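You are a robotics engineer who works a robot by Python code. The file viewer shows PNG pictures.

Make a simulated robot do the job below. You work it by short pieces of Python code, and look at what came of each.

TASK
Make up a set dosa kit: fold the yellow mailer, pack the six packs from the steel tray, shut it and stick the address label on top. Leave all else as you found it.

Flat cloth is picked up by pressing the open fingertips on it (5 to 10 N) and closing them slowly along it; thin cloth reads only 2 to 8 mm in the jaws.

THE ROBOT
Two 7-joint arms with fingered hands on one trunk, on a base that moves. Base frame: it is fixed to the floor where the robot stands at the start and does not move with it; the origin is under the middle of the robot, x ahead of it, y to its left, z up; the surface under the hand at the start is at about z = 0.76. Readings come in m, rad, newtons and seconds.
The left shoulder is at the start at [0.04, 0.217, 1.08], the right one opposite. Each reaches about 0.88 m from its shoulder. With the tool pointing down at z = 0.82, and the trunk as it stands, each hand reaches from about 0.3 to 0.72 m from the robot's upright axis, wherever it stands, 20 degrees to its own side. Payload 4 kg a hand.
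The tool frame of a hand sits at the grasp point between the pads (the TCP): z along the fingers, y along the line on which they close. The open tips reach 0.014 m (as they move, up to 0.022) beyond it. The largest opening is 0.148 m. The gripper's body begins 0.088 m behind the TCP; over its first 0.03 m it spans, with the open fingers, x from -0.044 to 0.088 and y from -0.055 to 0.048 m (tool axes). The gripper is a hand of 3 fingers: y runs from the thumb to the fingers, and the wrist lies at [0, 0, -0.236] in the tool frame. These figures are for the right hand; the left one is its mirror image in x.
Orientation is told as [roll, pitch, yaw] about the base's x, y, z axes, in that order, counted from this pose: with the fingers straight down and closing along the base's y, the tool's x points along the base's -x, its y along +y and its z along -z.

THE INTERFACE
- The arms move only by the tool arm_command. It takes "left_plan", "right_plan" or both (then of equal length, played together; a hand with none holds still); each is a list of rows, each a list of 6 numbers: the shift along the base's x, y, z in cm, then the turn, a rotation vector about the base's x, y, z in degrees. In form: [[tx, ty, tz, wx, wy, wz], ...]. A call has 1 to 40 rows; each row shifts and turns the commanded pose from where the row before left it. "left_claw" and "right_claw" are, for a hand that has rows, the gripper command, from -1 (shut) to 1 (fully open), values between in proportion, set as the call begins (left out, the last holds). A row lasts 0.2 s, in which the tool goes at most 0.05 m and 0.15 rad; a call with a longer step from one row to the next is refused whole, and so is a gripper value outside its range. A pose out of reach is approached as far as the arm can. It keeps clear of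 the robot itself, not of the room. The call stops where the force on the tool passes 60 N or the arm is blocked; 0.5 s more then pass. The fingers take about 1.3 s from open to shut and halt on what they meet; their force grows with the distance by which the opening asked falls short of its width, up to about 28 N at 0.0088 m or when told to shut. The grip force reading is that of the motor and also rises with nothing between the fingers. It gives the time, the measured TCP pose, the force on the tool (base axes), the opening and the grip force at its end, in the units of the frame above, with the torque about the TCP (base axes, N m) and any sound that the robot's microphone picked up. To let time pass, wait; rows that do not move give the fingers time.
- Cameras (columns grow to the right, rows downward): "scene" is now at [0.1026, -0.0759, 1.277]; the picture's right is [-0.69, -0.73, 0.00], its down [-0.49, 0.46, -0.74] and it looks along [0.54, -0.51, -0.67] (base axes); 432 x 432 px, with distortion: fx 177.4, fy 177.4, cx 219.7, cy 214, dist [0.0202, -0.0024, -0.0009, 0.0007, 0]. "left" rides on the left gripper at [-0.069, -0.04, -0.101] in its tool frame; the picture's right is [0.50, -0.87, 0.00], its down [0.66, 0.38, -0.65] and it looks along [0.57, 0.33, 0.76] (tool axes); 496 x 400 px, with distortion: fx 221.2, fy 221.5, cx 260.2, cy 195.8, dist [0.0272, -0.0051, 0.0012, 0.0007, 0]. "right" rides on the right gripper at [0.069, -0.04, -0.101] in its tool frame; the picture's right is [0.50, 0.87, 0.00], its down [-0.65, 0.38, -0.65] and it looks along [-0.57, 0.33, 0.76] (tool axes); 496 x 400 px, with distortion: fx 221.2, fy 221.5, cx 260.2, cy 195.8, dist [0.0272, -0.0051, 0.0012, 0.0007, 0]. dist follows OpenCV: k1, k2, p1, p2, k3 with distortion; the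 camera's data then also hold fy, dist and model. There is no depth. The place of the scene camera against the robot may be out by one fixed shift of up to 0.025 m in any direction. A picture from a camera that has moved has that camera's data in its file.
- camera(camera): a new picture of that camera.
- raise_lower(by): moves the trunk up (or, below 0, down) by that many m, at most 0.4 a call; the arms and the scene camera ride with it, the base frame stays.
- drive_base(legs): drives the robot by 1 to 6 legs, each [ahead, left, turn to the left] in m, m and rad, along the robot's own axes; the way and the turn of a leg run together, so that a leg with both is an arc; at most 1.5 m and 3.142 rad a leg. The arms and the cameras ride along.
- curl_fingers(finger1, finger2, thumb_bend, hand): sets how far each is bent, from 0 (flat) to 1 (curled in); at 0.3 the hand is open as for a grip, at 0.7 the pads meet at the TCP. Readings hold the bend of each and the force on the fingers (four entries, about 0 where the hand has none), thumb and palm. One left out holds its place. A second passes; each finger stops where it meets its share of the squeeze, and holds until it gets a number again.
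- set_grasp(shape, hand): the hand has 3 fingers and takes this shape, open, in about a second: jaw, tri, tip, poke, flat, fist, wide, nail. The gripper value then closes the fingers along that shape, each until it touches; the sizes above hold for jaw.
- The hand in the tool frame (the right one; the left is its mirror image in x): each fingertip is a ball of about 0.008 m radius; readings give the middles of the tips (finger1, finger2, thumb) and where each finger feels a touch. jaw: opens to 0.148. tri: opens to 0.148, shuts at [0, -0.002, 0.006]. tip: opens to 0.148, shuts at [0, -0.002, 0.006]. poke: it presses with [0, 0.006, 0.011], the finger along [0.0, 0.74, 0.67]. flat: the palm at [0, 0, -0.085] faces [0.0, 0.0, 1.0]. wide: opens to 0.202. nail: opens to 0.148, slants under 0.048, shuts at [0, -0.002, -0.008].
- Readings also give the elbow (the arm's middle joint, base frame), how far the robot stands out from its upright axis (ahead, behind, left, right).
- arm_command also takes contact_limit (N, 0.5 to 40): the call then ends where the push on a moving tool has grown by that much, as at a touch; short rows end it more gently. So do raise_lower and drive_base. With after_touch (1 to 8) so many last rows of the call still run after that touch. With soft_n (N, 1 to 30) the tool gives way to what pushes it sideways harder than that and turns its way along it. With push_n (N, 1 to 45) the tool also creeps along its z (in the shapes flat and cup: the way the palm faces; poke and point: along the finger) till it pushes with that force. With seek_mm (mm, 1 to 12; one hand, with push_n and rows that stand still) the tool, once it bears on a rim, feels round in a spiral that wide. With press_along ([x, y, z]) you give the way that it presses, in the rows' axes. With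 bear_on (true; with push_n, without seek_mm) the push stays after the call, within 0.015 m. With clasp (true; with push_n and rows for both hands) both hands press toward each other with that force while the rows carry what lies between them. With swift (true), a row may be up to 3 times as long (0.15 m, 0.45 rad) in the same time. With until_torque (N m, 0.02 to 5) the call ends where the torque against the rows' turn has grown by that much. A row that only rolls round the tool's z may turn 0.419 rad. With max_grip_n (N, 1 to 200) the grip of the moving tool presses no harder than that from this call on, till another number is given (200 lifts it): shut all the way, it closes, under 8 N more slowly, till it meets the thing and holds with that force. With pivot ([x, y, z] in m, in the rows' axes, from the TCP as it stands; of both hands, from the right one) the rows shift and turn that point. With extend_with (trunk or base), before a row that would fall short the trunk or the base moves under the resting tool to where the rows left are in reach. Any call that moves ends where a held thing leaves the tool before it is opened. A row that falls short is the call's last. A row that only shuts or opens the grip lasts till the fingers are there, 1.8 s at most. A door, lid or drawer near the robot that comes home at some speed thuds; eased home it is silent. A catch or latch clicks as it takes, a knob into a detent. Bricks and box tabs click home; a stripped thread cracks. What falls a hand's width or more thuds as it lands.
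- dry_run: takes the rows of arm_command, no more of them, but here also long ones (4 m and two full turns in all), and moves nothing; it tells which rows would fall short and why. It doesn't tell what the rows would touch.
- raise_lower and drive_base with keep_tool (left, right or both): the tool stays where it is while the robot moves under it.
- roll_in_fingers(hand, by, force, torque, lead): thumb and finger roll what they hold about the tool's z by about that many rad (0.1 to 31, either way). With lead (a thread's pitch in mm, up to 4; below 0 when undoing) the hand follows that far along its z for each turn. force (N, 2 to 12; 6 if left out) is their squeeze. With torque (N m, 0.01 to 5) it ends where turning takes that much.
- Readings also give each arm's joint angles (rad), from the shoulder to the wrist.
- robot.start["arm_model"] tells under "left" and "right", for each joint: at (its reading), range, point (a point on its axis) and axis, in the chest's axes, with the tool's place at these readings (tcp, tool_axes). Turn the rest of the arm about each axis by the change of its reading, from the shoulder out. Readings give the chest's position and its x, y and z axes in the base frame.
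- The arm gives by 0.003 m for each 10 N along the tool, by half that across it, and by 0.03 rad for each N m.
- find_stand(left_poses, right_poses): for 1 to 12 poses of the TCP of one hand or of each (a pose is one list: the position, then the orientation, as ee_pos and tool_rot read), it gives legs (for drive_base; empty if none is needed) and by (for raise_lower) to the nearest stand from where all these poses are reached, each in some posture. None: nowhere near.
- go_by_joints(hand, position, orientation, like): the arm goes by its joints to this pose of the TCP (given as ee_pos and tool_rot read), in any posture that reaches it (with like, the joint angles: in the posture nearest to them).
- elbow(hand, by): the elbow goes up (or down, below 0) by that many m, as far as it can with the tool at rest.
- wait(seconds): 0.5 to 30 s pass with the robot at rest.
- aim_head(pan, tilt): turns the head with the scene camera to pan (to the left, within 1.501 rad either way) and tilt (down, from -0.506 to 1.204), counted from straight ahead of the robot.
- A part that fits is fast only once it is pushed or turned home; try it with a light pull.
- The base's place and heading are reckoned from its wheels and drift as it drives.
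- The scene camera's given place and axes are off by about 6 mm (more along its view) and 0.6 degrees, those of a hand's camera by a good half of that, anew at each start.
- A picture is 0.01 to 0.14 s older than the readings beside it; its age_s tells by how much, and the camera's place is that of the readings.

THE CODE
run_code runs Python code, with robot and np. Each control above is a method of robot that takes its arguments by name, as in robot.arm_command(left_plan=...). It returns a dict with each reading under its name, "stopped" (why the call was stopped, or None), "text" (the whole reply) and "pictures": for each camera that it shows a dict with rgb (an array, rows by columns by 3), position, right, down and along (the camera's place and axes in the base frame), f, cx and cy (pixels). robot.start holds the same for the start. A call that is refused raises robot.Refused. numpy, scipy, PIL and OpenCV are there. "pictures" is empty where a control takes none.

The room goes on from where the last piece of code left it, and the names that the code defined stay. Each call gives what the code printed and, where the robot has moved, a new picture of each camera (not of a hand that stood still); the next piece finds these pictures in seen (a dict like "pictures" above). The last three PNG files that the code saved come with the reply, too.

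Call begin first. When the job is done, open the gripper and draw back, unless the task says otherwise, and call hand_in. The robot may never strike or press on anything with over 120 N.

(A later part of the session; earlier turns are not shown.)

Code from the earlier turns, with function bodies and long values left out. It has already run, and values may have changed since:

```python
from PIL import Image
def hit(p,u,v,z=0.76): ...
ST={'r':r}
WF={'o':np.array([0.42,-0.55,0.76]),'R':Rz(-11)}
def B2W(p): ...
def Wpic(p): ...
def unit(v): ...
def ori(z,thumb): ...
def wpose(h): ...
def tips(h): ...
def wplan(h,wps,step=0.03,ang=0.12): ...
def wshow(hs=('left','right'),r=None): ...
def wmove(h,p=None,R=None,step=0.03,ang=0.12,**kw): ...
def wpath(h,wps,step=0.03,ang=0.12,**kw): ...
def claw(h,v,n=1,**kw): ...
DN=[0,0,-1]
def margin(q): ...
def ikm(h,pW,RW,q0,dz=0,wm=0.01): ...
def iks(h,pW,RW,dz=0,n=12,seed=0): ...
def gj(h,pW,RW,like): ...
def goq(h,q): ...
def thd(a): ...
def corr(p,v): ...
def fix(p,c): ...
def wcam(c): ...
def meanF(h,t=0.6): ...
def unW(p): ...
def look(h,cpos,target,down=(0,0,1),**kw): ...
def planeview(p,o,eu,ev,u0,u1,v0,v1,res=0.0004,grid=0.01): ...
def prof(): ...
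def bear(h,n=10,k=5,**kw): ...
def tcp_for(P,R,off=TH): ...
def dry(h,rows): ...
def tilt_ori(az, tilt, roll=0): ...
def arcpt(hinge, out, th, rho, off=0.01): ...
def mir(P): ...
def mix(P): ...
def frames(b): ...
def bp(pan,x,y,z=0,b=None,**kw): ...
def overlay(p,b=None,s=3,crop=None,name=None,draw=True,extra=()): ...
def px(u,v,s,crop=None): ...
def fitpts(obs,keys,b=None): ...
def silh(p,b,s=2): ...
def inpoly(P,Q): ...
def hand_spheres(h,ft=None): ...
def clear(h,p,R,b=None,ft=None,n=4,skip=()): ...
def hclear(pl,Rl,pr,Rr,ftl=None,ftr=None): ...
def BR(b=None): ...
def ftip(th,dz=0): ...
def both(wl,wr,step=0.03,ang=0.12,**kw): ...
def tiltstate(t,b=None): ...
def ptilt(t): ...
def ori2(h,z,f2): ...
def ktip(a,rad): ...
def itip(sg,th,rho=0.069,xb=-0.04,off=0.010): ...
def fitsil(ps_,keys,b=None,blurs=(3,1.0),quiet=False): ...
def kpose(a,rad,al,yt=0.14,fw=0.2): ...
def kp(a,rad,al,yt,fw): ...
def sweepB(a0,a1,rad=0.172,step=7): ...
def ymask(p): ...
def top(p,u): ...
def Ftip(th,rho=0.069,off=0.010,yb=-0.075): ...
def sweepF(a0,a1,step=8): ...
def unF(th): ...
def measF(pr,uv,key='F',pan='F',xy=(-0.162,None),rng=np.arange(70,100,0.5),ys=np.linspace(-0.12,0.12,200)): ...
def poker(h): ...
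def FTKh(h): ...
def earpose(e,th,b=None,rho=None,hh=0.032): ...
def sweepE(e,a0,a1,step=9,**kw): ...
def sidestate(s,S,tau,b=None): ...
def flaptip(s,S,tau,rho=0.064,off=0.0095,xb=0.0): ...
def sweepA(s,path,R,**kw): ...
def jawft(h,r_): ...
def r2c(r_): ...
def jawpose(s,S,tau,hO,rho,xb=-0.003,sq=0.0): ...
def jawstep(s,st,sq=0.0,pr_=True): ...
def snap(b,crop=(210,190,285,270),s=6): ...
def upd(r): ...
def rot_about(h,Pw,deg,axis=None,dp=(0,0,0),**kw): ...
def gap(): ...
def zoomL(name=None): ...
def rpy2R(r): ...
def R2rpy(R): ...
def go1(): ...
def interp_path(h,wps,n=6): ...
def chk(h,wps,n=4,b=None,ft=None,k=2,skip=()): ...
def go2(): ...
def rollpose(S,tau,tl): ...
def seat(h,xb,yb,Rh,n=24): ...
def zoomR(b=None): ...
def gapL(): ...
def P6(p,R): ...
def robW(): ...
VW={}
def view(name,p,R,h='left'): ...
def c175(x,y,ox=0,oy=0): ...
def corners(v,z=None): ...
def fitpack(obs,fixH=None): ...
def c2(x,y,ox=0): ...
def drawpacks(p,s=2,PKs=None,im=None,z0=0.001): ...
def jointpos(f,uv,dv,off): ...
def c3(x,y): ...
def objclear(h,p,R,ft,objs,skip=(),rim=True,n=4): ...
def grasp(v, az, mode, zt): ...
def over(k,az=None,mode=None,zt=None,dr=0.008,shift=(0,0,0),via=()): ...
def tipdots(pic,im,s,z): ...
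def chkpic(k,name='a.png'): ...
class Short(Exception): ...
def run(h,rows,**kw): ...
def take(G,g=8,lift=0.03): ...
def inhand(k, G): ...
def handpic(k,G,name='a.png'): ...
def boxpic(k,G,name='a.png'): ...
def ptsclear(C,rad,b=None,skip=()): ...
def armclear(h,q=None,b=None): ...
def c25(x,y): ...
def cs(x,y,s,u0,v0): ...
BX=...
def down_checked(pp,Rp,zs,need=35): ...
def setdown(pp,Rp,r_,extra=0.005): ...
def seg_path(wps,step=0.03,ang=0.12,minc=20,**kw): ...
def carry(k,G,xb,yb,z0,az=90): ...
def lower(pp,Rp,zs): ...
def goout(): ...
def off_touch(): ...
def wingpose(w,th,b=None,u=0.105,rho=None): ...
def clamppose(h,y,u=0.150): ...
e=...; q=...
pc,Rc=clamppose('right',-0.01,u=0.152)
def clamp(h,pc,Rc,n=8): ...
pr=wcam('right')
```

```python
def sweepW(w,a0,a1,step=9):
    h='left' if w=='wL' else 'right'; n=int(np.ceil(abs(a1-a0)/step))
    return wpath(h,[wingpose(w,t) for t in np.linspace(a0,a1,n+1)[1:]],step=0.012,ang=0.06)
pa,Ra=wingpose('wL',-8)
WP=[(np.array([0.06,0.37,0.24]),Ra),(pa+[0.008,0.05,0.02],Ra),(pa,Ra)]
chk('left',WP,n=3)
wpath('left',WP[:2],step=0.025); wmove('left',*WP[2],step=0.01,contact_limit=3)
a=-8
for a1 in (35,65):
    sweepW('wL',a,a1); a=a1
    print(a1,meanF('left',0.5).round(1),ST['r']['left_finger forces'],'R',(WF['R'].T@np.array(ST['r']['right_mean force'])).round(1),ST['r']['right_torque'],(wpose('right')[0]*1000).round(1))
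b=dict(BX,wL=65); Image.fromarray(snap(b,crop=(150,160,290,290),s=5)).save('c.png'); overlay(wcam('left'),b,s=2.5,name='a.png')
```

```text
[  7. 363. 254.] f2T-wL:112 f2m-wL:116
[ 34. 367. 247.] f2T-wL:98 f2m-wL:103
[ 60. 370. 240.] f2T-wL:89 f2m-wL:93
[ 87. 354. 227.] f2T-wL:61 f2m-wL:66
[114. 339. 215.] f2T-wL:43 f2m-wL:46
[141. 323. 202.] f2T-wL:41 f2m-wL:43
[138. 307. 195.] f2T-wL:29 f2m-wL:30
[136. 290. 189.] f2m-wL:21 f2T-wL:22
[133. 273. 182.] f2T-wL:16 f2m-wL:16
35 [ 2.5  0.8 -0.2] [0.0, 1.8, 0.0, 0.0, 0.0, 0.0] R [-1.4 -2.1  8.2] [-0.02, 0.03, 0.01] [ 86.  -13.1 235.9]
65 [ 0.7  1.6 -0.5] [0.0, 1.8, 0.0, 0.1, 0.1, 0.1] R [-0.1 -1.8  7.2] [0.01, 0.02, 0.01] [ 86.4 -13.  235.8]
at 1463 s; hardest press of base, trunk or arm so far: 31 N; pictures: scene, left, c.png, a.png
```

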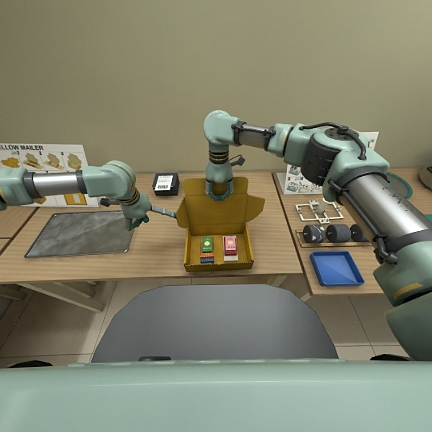

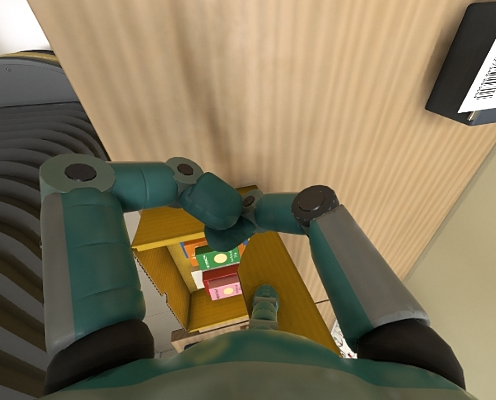

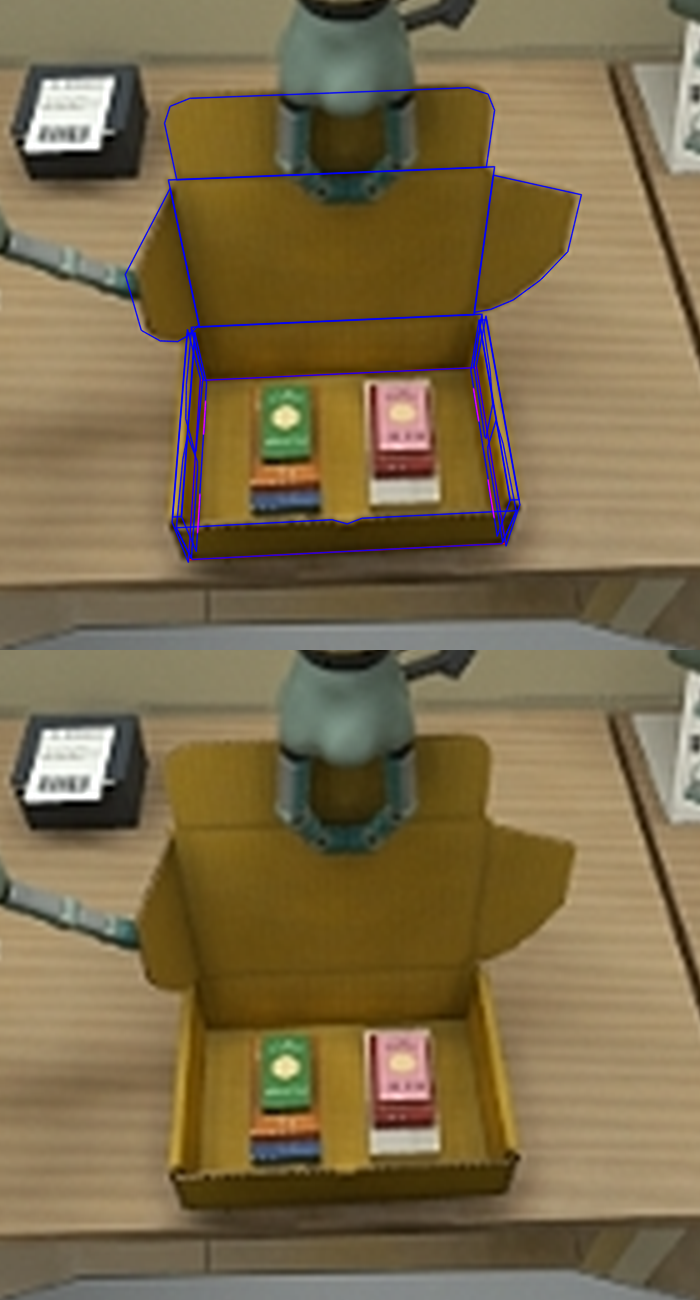

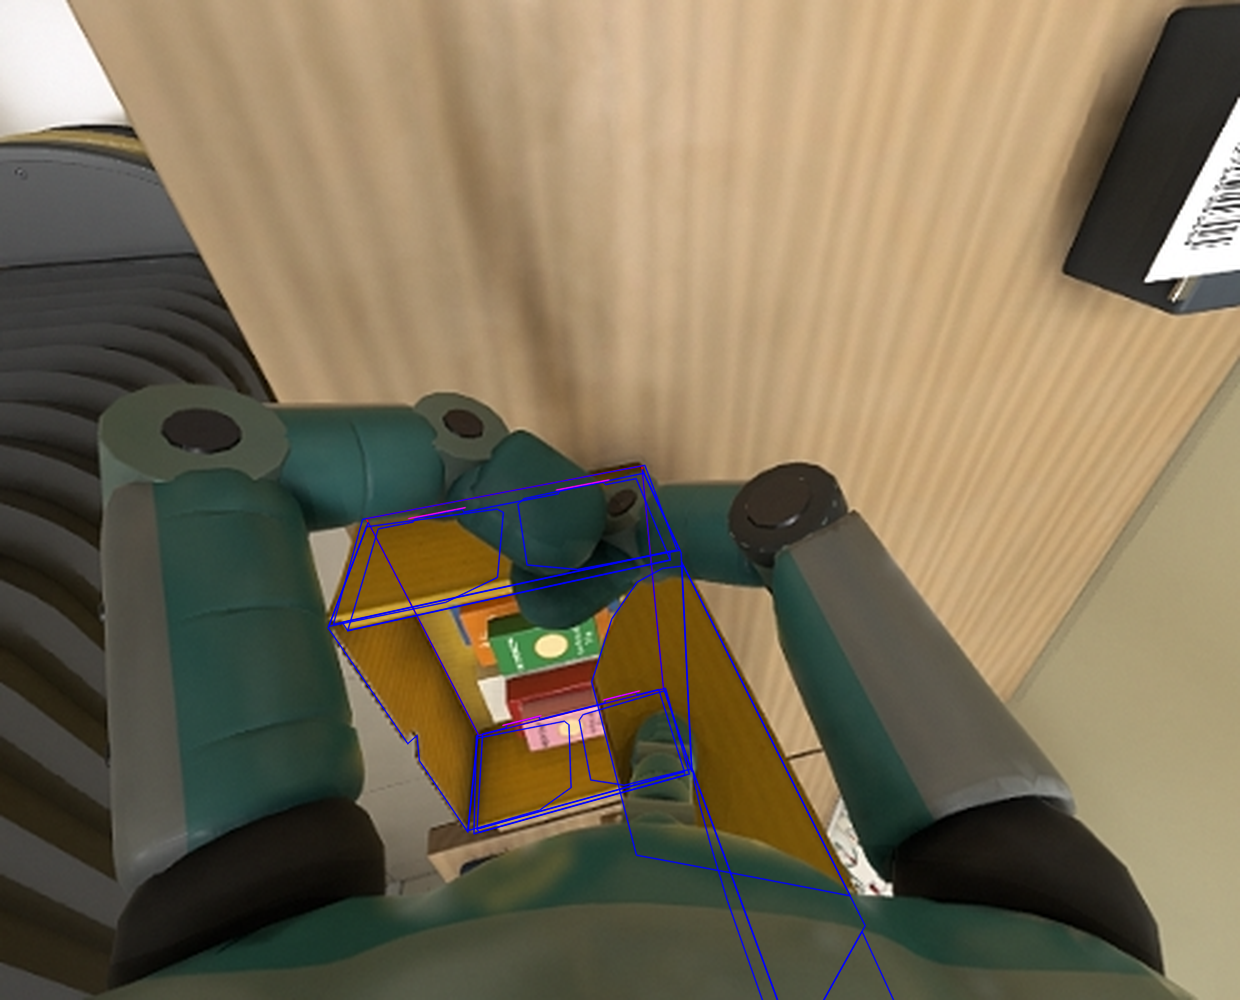

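```python
for a1 in (95,123):
    sweepW('wL',a,a1); a=a1
    print(a1,meanF('left',0.5).round(1),ST['r']['left_finger forces'],'R',(WF['R'].T@np.array(ST['r']['right_mean force'])).round(1))
pk=wcam('left')
for a1 in (104,96,90,84,70):
    sweepW('wL',a,a1); a=a1; upd(robot.wait(seconds=0.5)); print(a1,ST['r']['left_finger forces'][1])
BX['wL']=92; Image.fromarray(snap(BX,crop=(150,160,290,290),s=5)).save('c.png'); overlay(wcam('left'),s=2.5,name='a.png'); overlay(wcam('right'),s=2.5,name='b.png')
```

```text
95 [-0.7  1.5  0. ] [0.0, 1.8, 0.0, 0.0, 0.0, 0.0] R [ 0.3 -1.4  6.6]
123 [-0.9  1.4 -0.1] [0.1, 1.8, 0.1, 0.0, 0.0, 0.0] R [ 1.  -1.4  7.5]
104 0.6
96 0.7
90 0.2
84 0.0
70 0.0
at 1477 s; hardest press of base, trunk or arm so far: 31 N; pictures: scene, left, c.png, a.png, b.png
```

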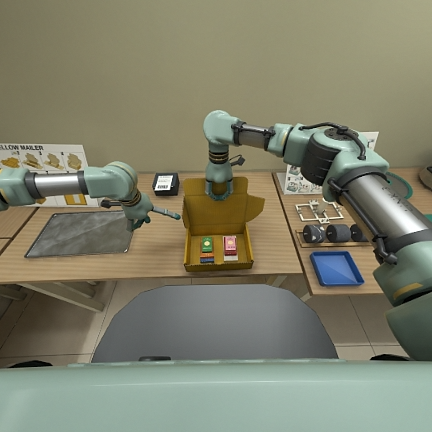

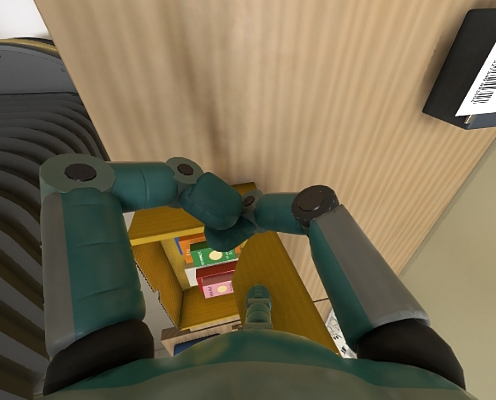

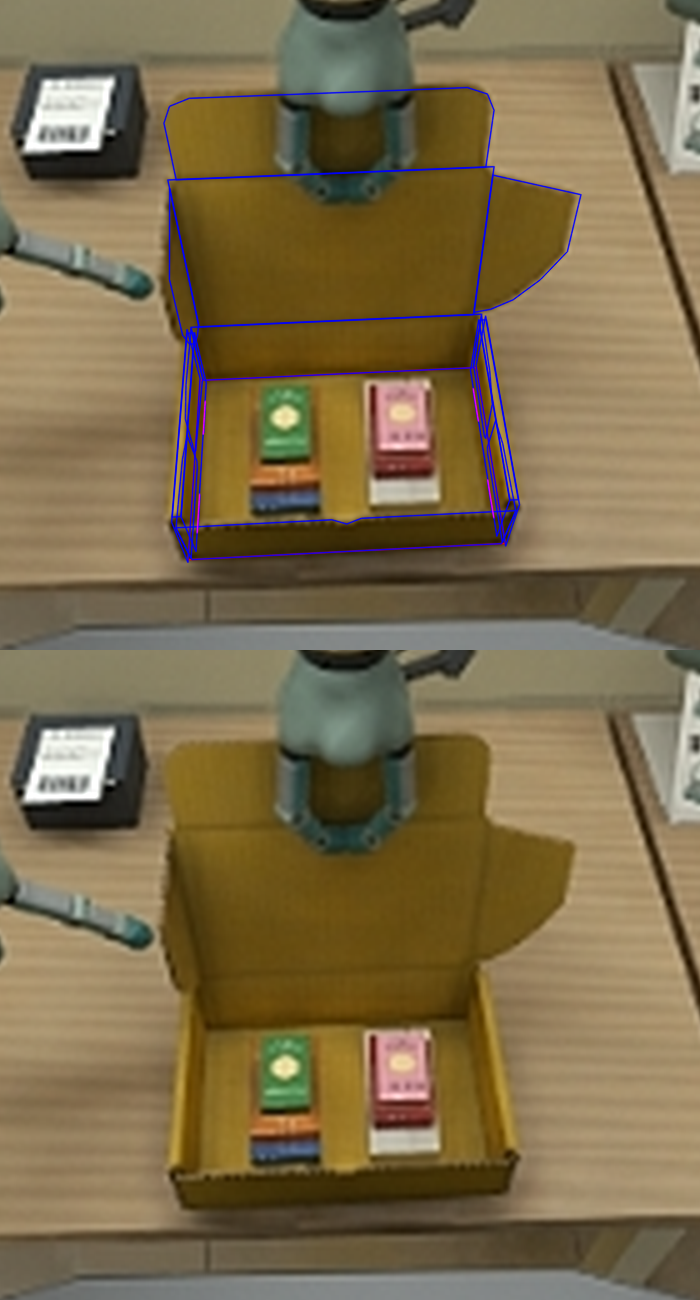

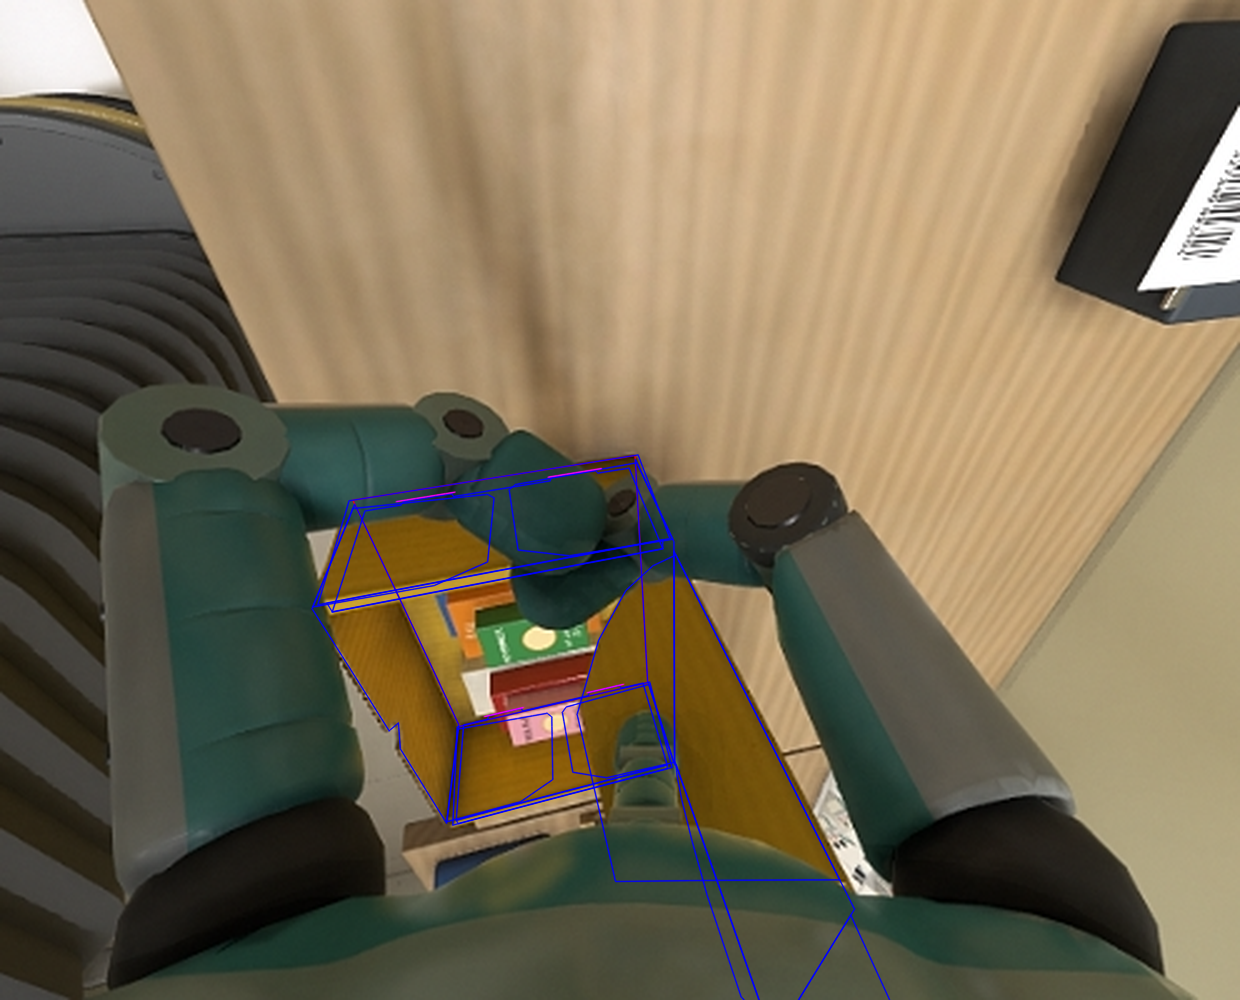

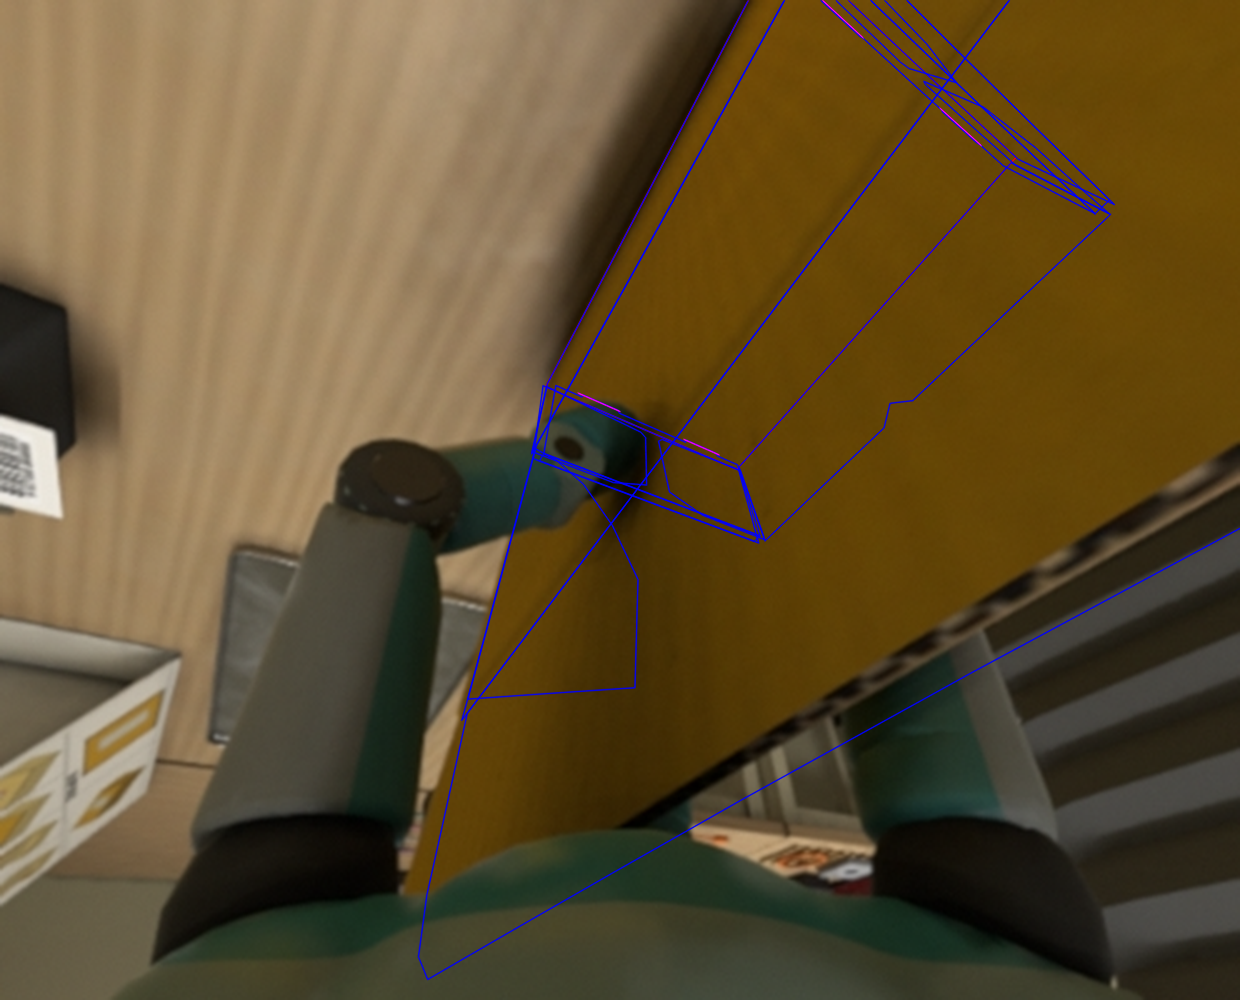

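```python
sweepW('wL',70,125); a=125; upd(robot.wait(seconds=0.5)); print(ST['r']['left_finger forces'][1])
for a1 in (108,100,95,90,70):
    sweepW('wL',a,a1); a=a1; upd(robot.wait(seconds=0.5)); print(a1,ST['r']['left_finger forces'][1])
p,R=wpose('left'); wpath('left',[(p+[-0.03,0.05,0.02],None),(np.array([-0.10,0.27,0.22]),ori(DN,thd(60)))])
upd(robot.set_grasp(hand='left',shape='jaw'))
view('w1',(-0.11,0.115,0.21),ori(np.array([0.3,0,-1]),thd(120))); print(hclear(*wpose('left'),*wpose('right')))
overlay(VW['w1'],s=3,name='a.png')
```

```text
1.8
108 1.2
100 0.4
95 0.4
90 0.2
70 0.0
(118, 'f2m', 'f2p')
at 1493 s; hardest press of base, trunk or arm so far: 31 N; pictures: scene, left, a.png
```

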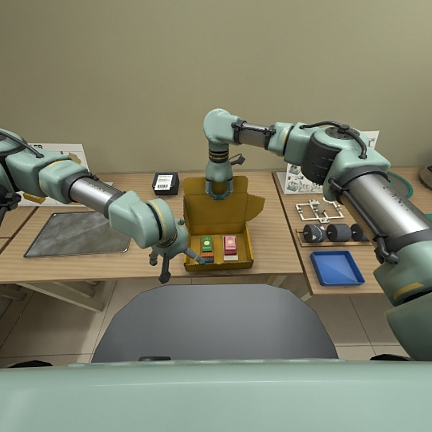

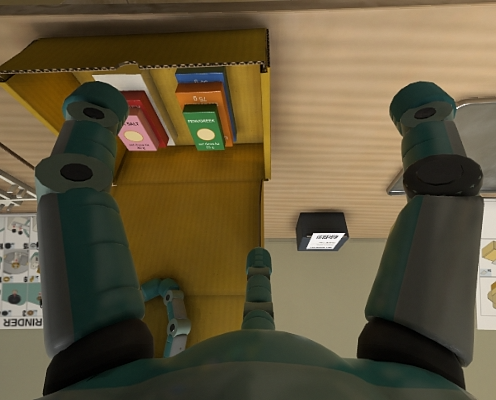

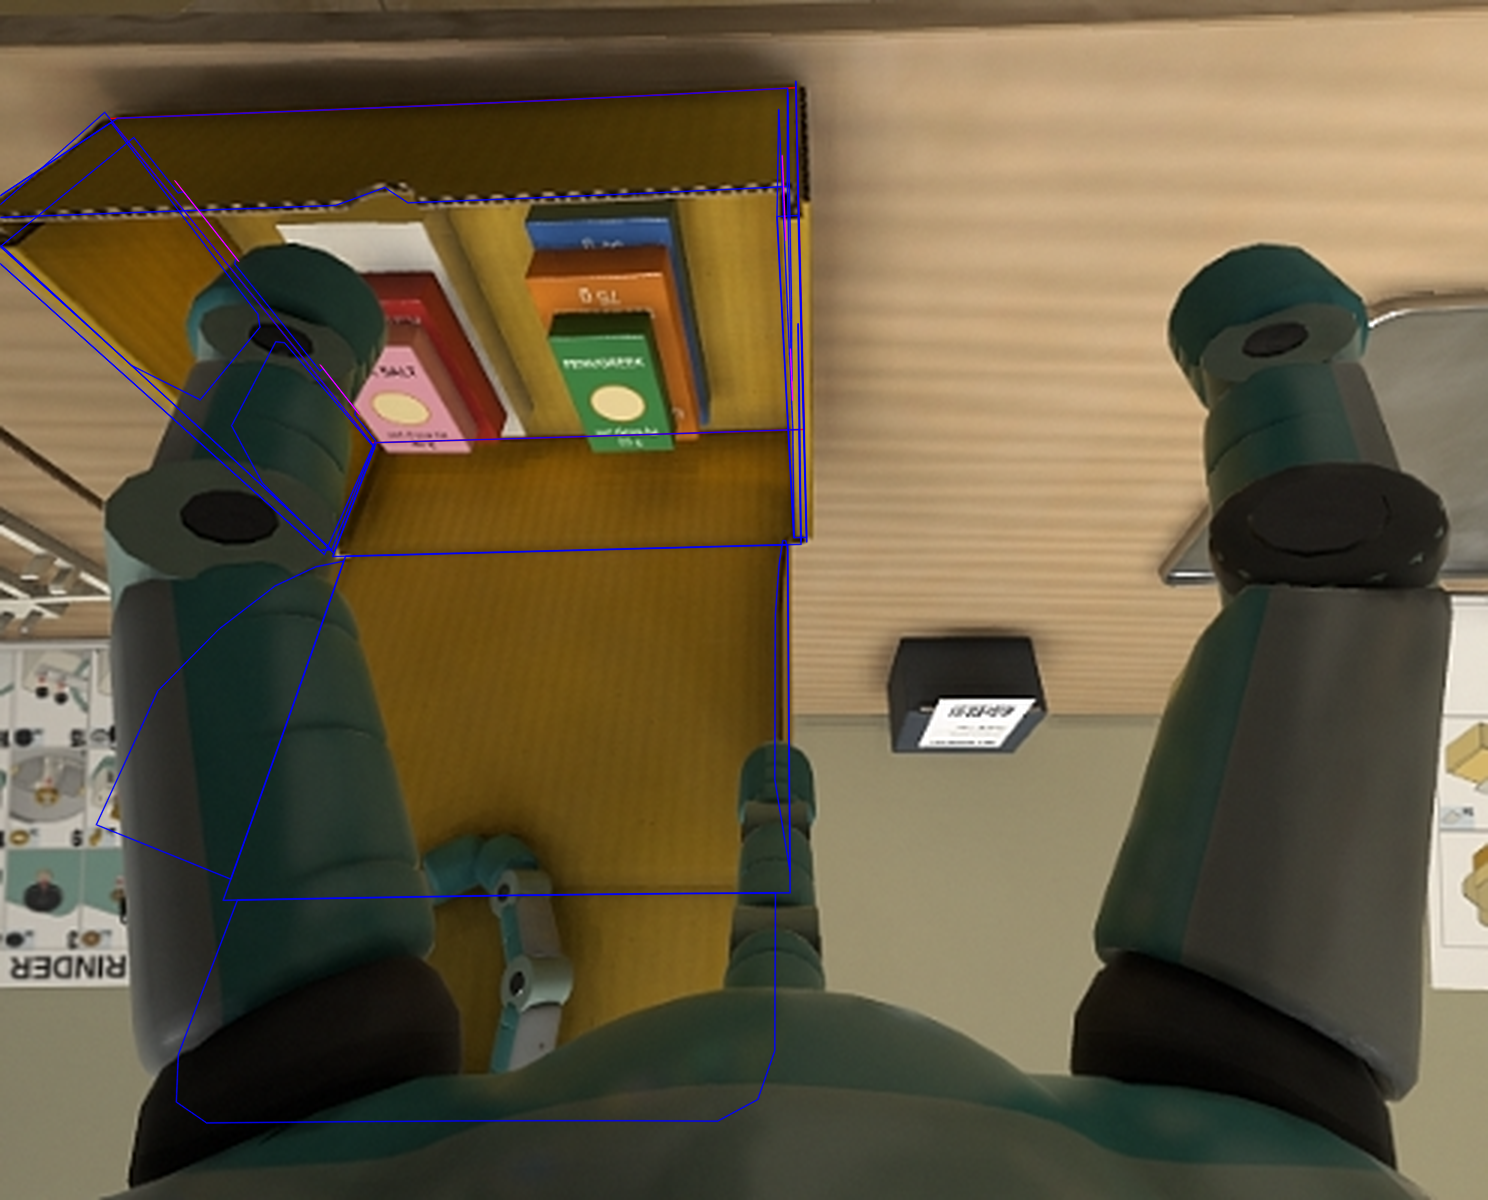

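```python
Image.fromarray(np.hstack([overlay(VW['w1'],dict(BX,y=BX['y']+0.002,wL=90),s=12,crop=(240,150,290,260)),overlay(VW['w1'],s=12,crop=(240,150,290,260),draw=False)])).save('a.png')
```

```text
at 1493 s; hardest press of base, trunk or arm so far: 31 N; pictures: a.png
```

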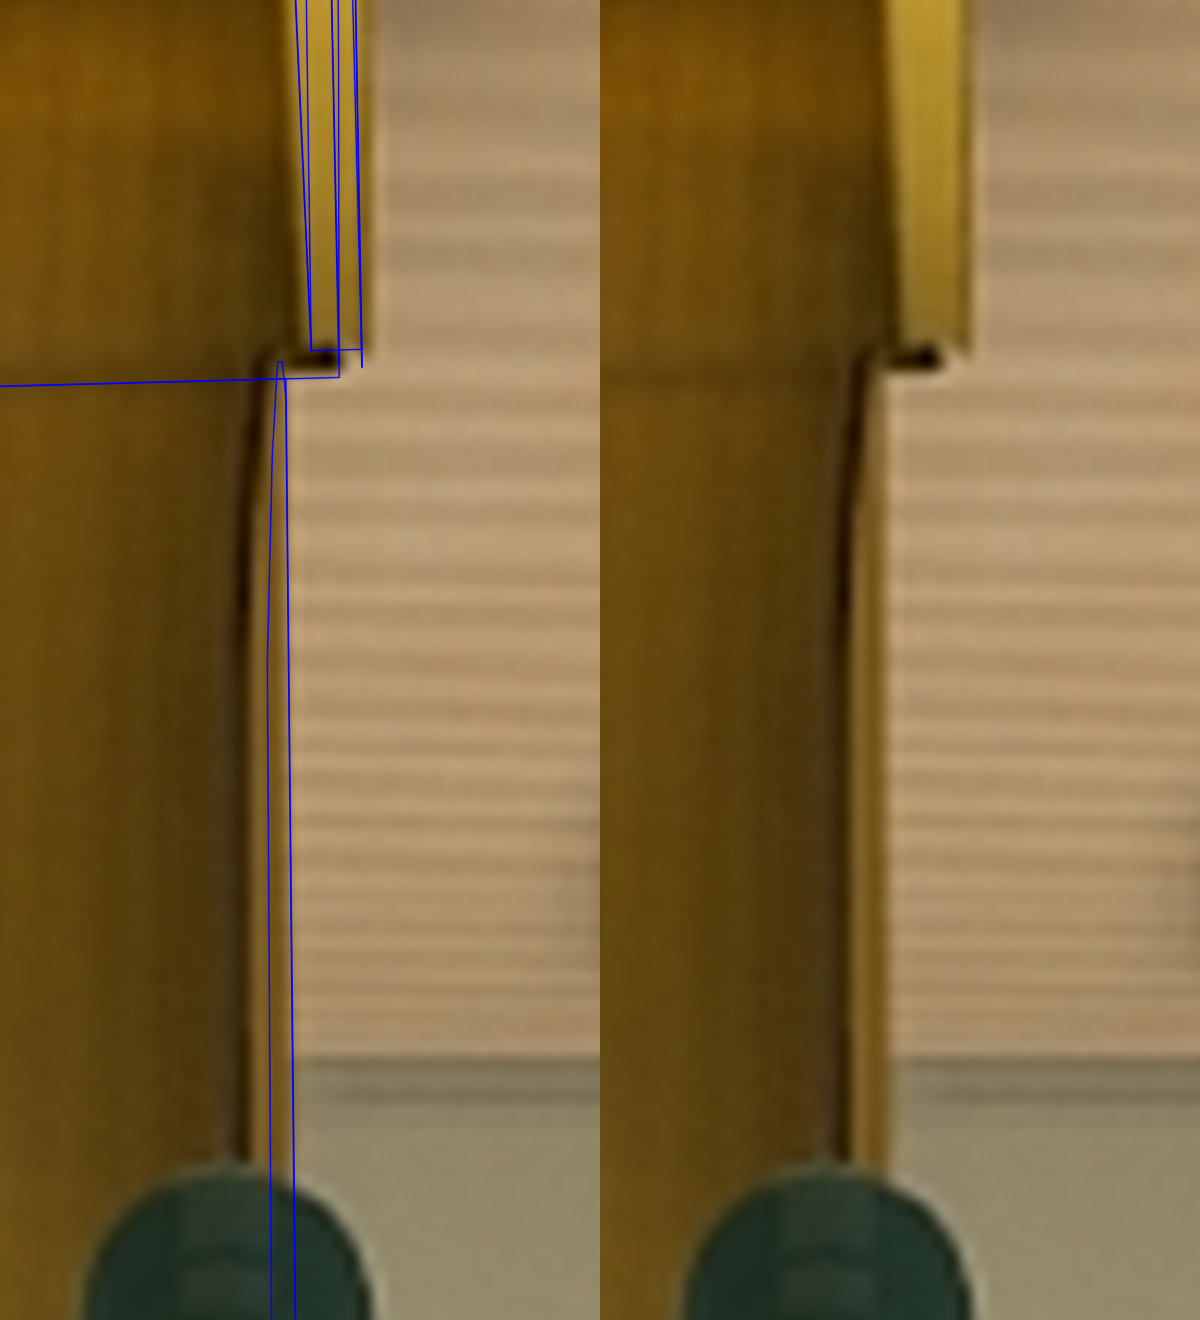

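```python
BX.update(wL=91,y=BX['y']+0.001)
def unclamp(h):
    p,R=wpose(h); fw=BR()@[1,0,0]
    wmove(h,p+[0,0,0.002],None); claw(h,r2c(0.014),n=4); 
    wmove(h,p-0.004*fw+[0,0,0.002],None,**{h+'_claw':r2c(0.03)}); upd(robot.wait(seconds=0.5))
    wmove(h,p-0.004*fw-0.125*R[:,2],None,step=0.02)
unclamp('right')
wpath('right',[(np.array([0.02,-0.22,0.37]),None),(np.array([-0.02,-0.33,0.28]),ori(DN,thd(-20)))]); poker('right')
pc,Rc=clamppose('left',0.01,u=0.152)
wpath('left',[(np.array([-0.10,0.20,0.30]),ori(DN,thd(70))),(np.array([-0.03,0.15,0.38]),Rc),(pc-0.125*Rc[:,2],Rc)],left_claw=r2c(0.032))
print(armclear('left'),armclear('right')); wshow()
overlay(wcam('left'),s=2.5,name='a.png')
```

```text
[[0.0161, 0.0099, -0.032], [-0.0984, 0.056, -0.0135], [0.0007, 0.0215, -0.0291]]
((222, 'T'), array([-0.073,  0.219,  0.57 ])) ((274, 'T'), array([-0.228, -0.52 ,  0.527]))
left W [ 98.1   7.7 361.6] z [-0.08 -0.   -1.  ] th [ 1.    0.03 -0.08] F [-0.  -0.4 -0.2] w 0.0484 ff [0.0, 0.1, 0.0, 0.0, 0.1] q [1.7, 0.1, -1.55, 1.04, 2.45, -2.1, -1.43]
right W [ -18.8 -331.   279.1] z [ 0. -0. -1.] th [ 0.94 -0.34  0.  ] F [ 0.5 -0.4  0.2] w 0.005 ff [0.0, 0.0, 0.0, 0.0, 0.0] q [1.6, 1.04, -1.62, 1.91, 2.15, -1.86, -1.34]
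   left joints allow a turn about the tool's z of : [2.094, -4.887]
   hardest press of base, trunk or arm so far : 31 N
at 1517 s; hardest press of base, trunk or arm so far: 31 N; pictures: scene, right, left, a.png
```

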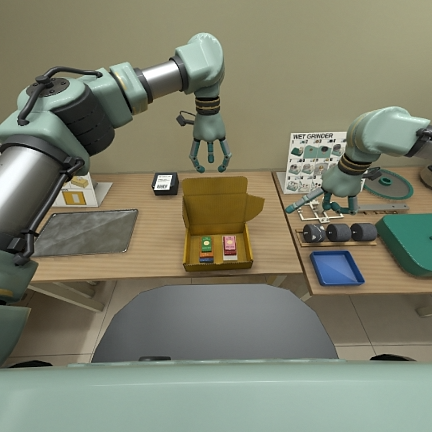

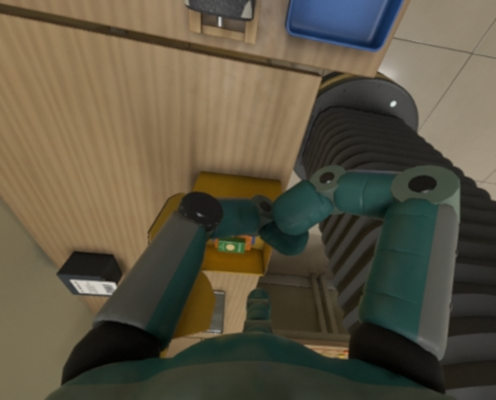

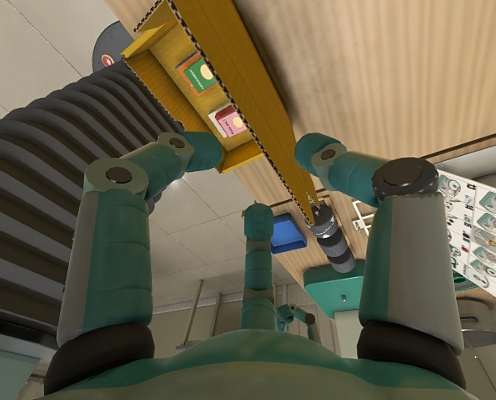

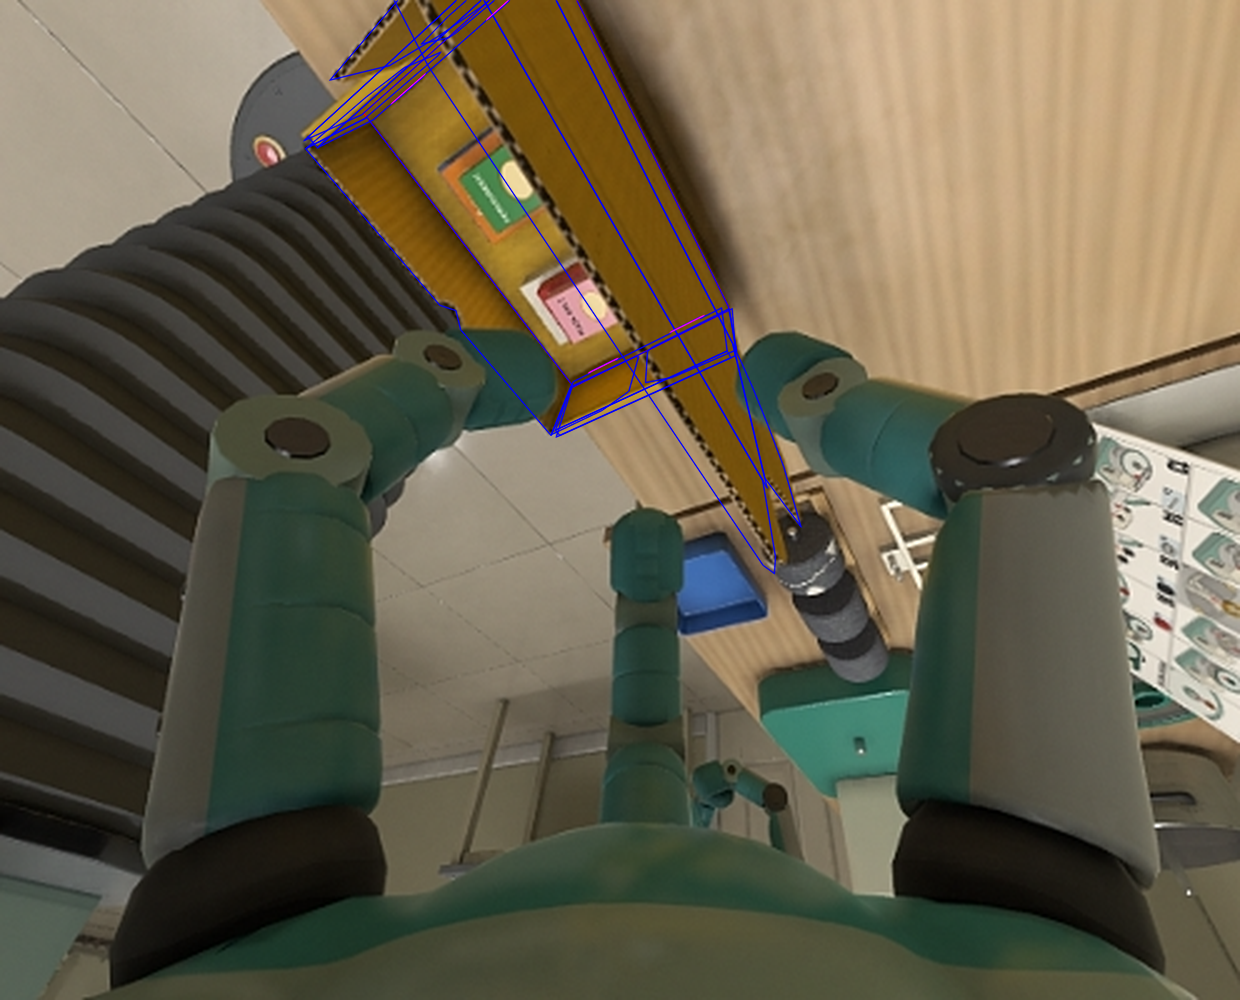

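```python
BX.update(T=-2,lid=-2.4)
pc,Rc=clamppose('left',0.01,u=0.152)
def clamp(h,pc,Rc,n=8,dx=-0.003):
    fw=BR()@[1,0,0]
    wmove(h,pc-0.09*Rc[:,2]+dx*fw,Rc,step=0.015)
    r=wmove(h,pc+dx*fw,Rc,step=0.012,contact_limit=2.5)
    if r['stopped']: print((wpose(h)[0]*1000).round(1)); raise Short('touch')
    wmove(h,pc-0.002*fw,Rc,step=0.004,**{h+'_claw':r2c(0.014)})
    claw(h,-1,n=4,max_grip_n=200); print('pinched',meanF(h,0.6).round(1),ST['r'][h+'_finger forces'],ST['r'][h+'_fingertips'],ST['r'].get(h+'_touch'))
    bear(h,n,k=5); wshow((h,))
clamp('left',pc,Rc)
pa,Ra=wingpose('wR',-17)
WP=[(np.array([0.06,-0.35,0.24]),Ra),(pa+[0.004,-0.045,0.02],Ra),(pa,Ra)]
chk('right',WP,n=3)
print([hclear(pc,Rc,*wingpose('wR',t)) for t in (90,126)])
dry('right',wplan('right',WP+[wingpose('wR',t) for t in (20,60,100,126)],step=0.045,ang=0.14))
```

```text
pinched [-0.6  0.   0.3] [0.1, 0.1, 0.0, 0.0, 20.7, 0.0] [[-0.0054, 0.0037, 0.0006], [0.0048, 0.0038, 0.0013], [0.0004, -0.0092, 0.0038]] [None, None, [-0.0002, -0.0045, 0.0029]]
left W [ 84.6   7.9 234.8] z [-0.09 -0.   -1.  ] th [ 1.    0.03 -0.09] F [-0.   0.6  9. ] w 0.015 ff [0.1, 0.1, 0.0, 0.0, 22.5] q [1.46, 0.12, -1.54, 1.11, 2.17, -1.93, -1.49]
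   left_mean force : [0.4, 0.86, 6.09]
   left_still pressing with : 8
   left_touch : [None, None, [-0.0001, -0.0037, 0.0032]]
   right_mean force : [0.01, -0.02, 0.16]
   left joints allow a turn about the tool's z of : [1.92, -5.061]
   hardest press of base, trunk or arm so far : 31 N
[   8. -337.  266.] f2T-wR:126 f2m-wR:130
[  34. -344.  253.] f2T-wR:109 f2m-wR:112
[  60. -350.  240.] f2T-wR:94 f2m-wR:97
[  95. -338.  227.] f2T-wR:58 f2m-wR:62
[ 130. -327.  215.] f2T-wR:28 f2m-wR:32
[ 165. -315.  202.] f2T-wR:26 f2m-wR:28
[ 163. -300.  196.] f2T-wR:17 f2m-wR:17
[ 162. -285.  189.] f2m-wR:13 f2T-wR:15
[ 161. -270.  182.] f2m-wR:13 f2T-wR:14
[(118, 'f2p', 'f2m'), (94, 'f2p', 'f2m')]
16 every row is in reach
at 1527 s; hardest press of base, trunk or arm so far: 31 N; pictures: scene, left
```

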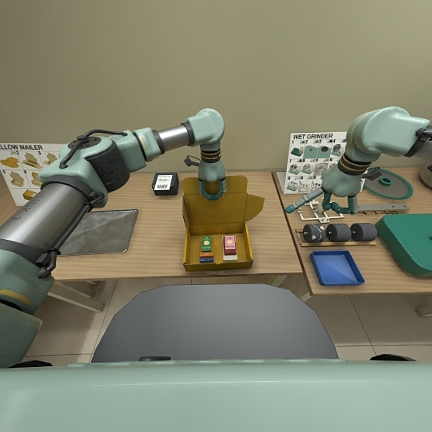

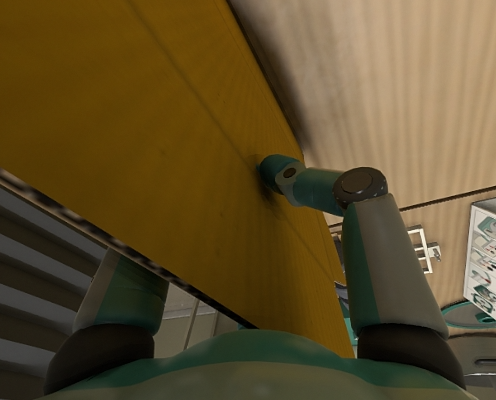

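```python
ps=wcam('scene'); cb=hit(ps,285,192,0); print(cb.round(3),hit(ps,360,192,0).round(3))
assert cb[0]>0.27
wpath('right',WP[:2],step=0.025); wmove('right',*WP[2],step=0.01,contact_limit=3)
a=-17
for a1 in (30,65,95,126):
    sweepW('wR',a,a1); a=a1
    print(a1,meanF('right',0.5).round(1),ST['r']['right_finger forces'],'L',(WF['R'].T@np.array(ST['r']['left_mean force'])).round(1))
for a1 in (104,96,90,84,70):
    sweepW('wR',a,a1); a=a1; upd(robot.wait(seconds=0.5)); print(a1,ST['r']['right_finger forces'][1])
BX['wR']=90; Image.fromarray(snap(BX,crop=(160,160,280,290),s=6)).save('c.png')
```

```text
[ 0.333 -0.382  0.   ] [ 0.321 -0.784  0.   ]
30 [ 1.6 -1.3 -0.8] [0.0, 1.8, 0.0, 0.0, 0.1, 0.1] L [-0.9  2.1  8. ]
65 [ 0.4 -2.   0.2] [0.1, 2.1, 0.0, 0.0, 0.0, 0.0] L [-0.3  1.5  7.8]
95 [-0.4 -0.9 -0.2] [0.1, 1.0, 0.0, 0.0, 0.0, 0.0] L [0.5 1.5 7.9]
126 [-1.3 -1.  -0.6] [0.0, 2.5, 0.0, 0.0, 0.1, 0.0] L [1.5 1.2 7.6]
104 0.9
96 0.4
90 0.4
84 0.2
70 0.0
at 1552 s; hardest press of base, trunk or arm so far: 31 N; pictures: scene, right, c.png
```

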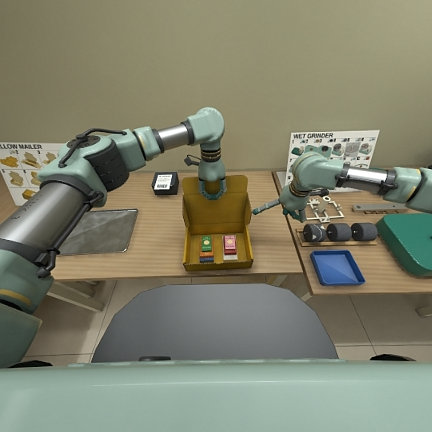

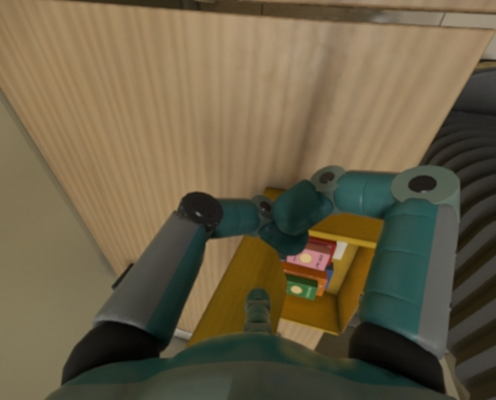

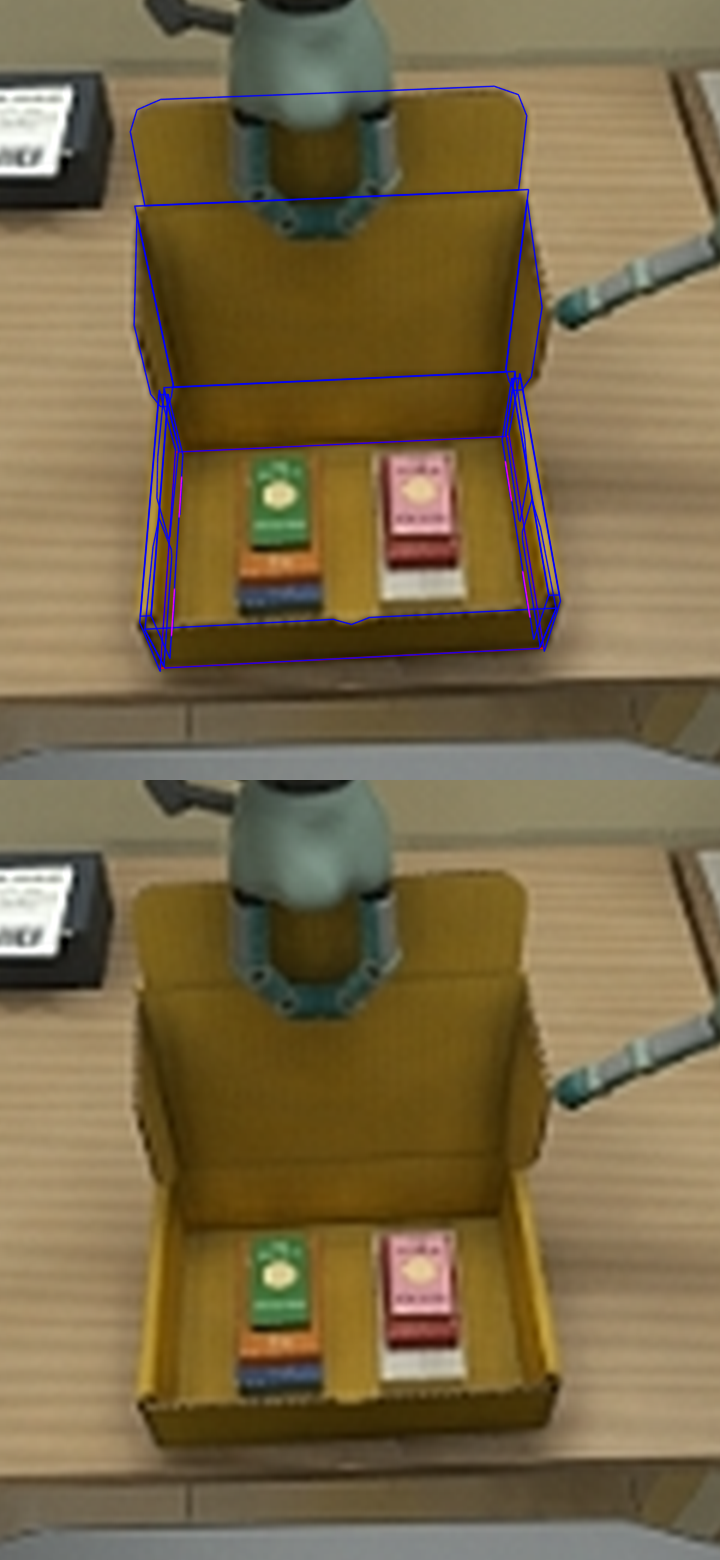

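```python
sweepW('wR',70,132); a=132; upd(robot.wait(seconds=0.5)); print(ST['r']['right_finger forces'][1])
for a1 in (108,100,95,90,70):
    sweepW('wR',a,a1); a=a1; upd(robot.wait(seconds=0.5)); print(a1,ST['r']['right_finger forces'][1])
p,R=wpose('right'); wpath('right',[(p+[-0.03,-0.05,0.02],None),(np.array([-0.10,-0.28,0.22]),ori(DN,thd(-60)))])
upd(robot.set_grasp(hand='right',shape='jaw'))
view('w2',(-0.11,-0.125,0.21),ori(np.array([0.3,0,-1]),thd(-118)),h='right'); print(hclear(*wpose('left'),*wpose('right')))
Image.fromarray(np.hstack([overlay(VW['w2'],s=12,crop=(230,150,280,260)),overlay(VW['w2'],s=12,crop=(230,150,280,260),draw=False)])).save('a.png')
```

```text
2.4
108 0.5
100 0.7
95 0.1
90 0.0
70 0.0
(121, 'f2p', 'f2m')
at 1569 s; hardest press of base, trunk or arm so far: 31 N; pictures: scene, right, a.png
```

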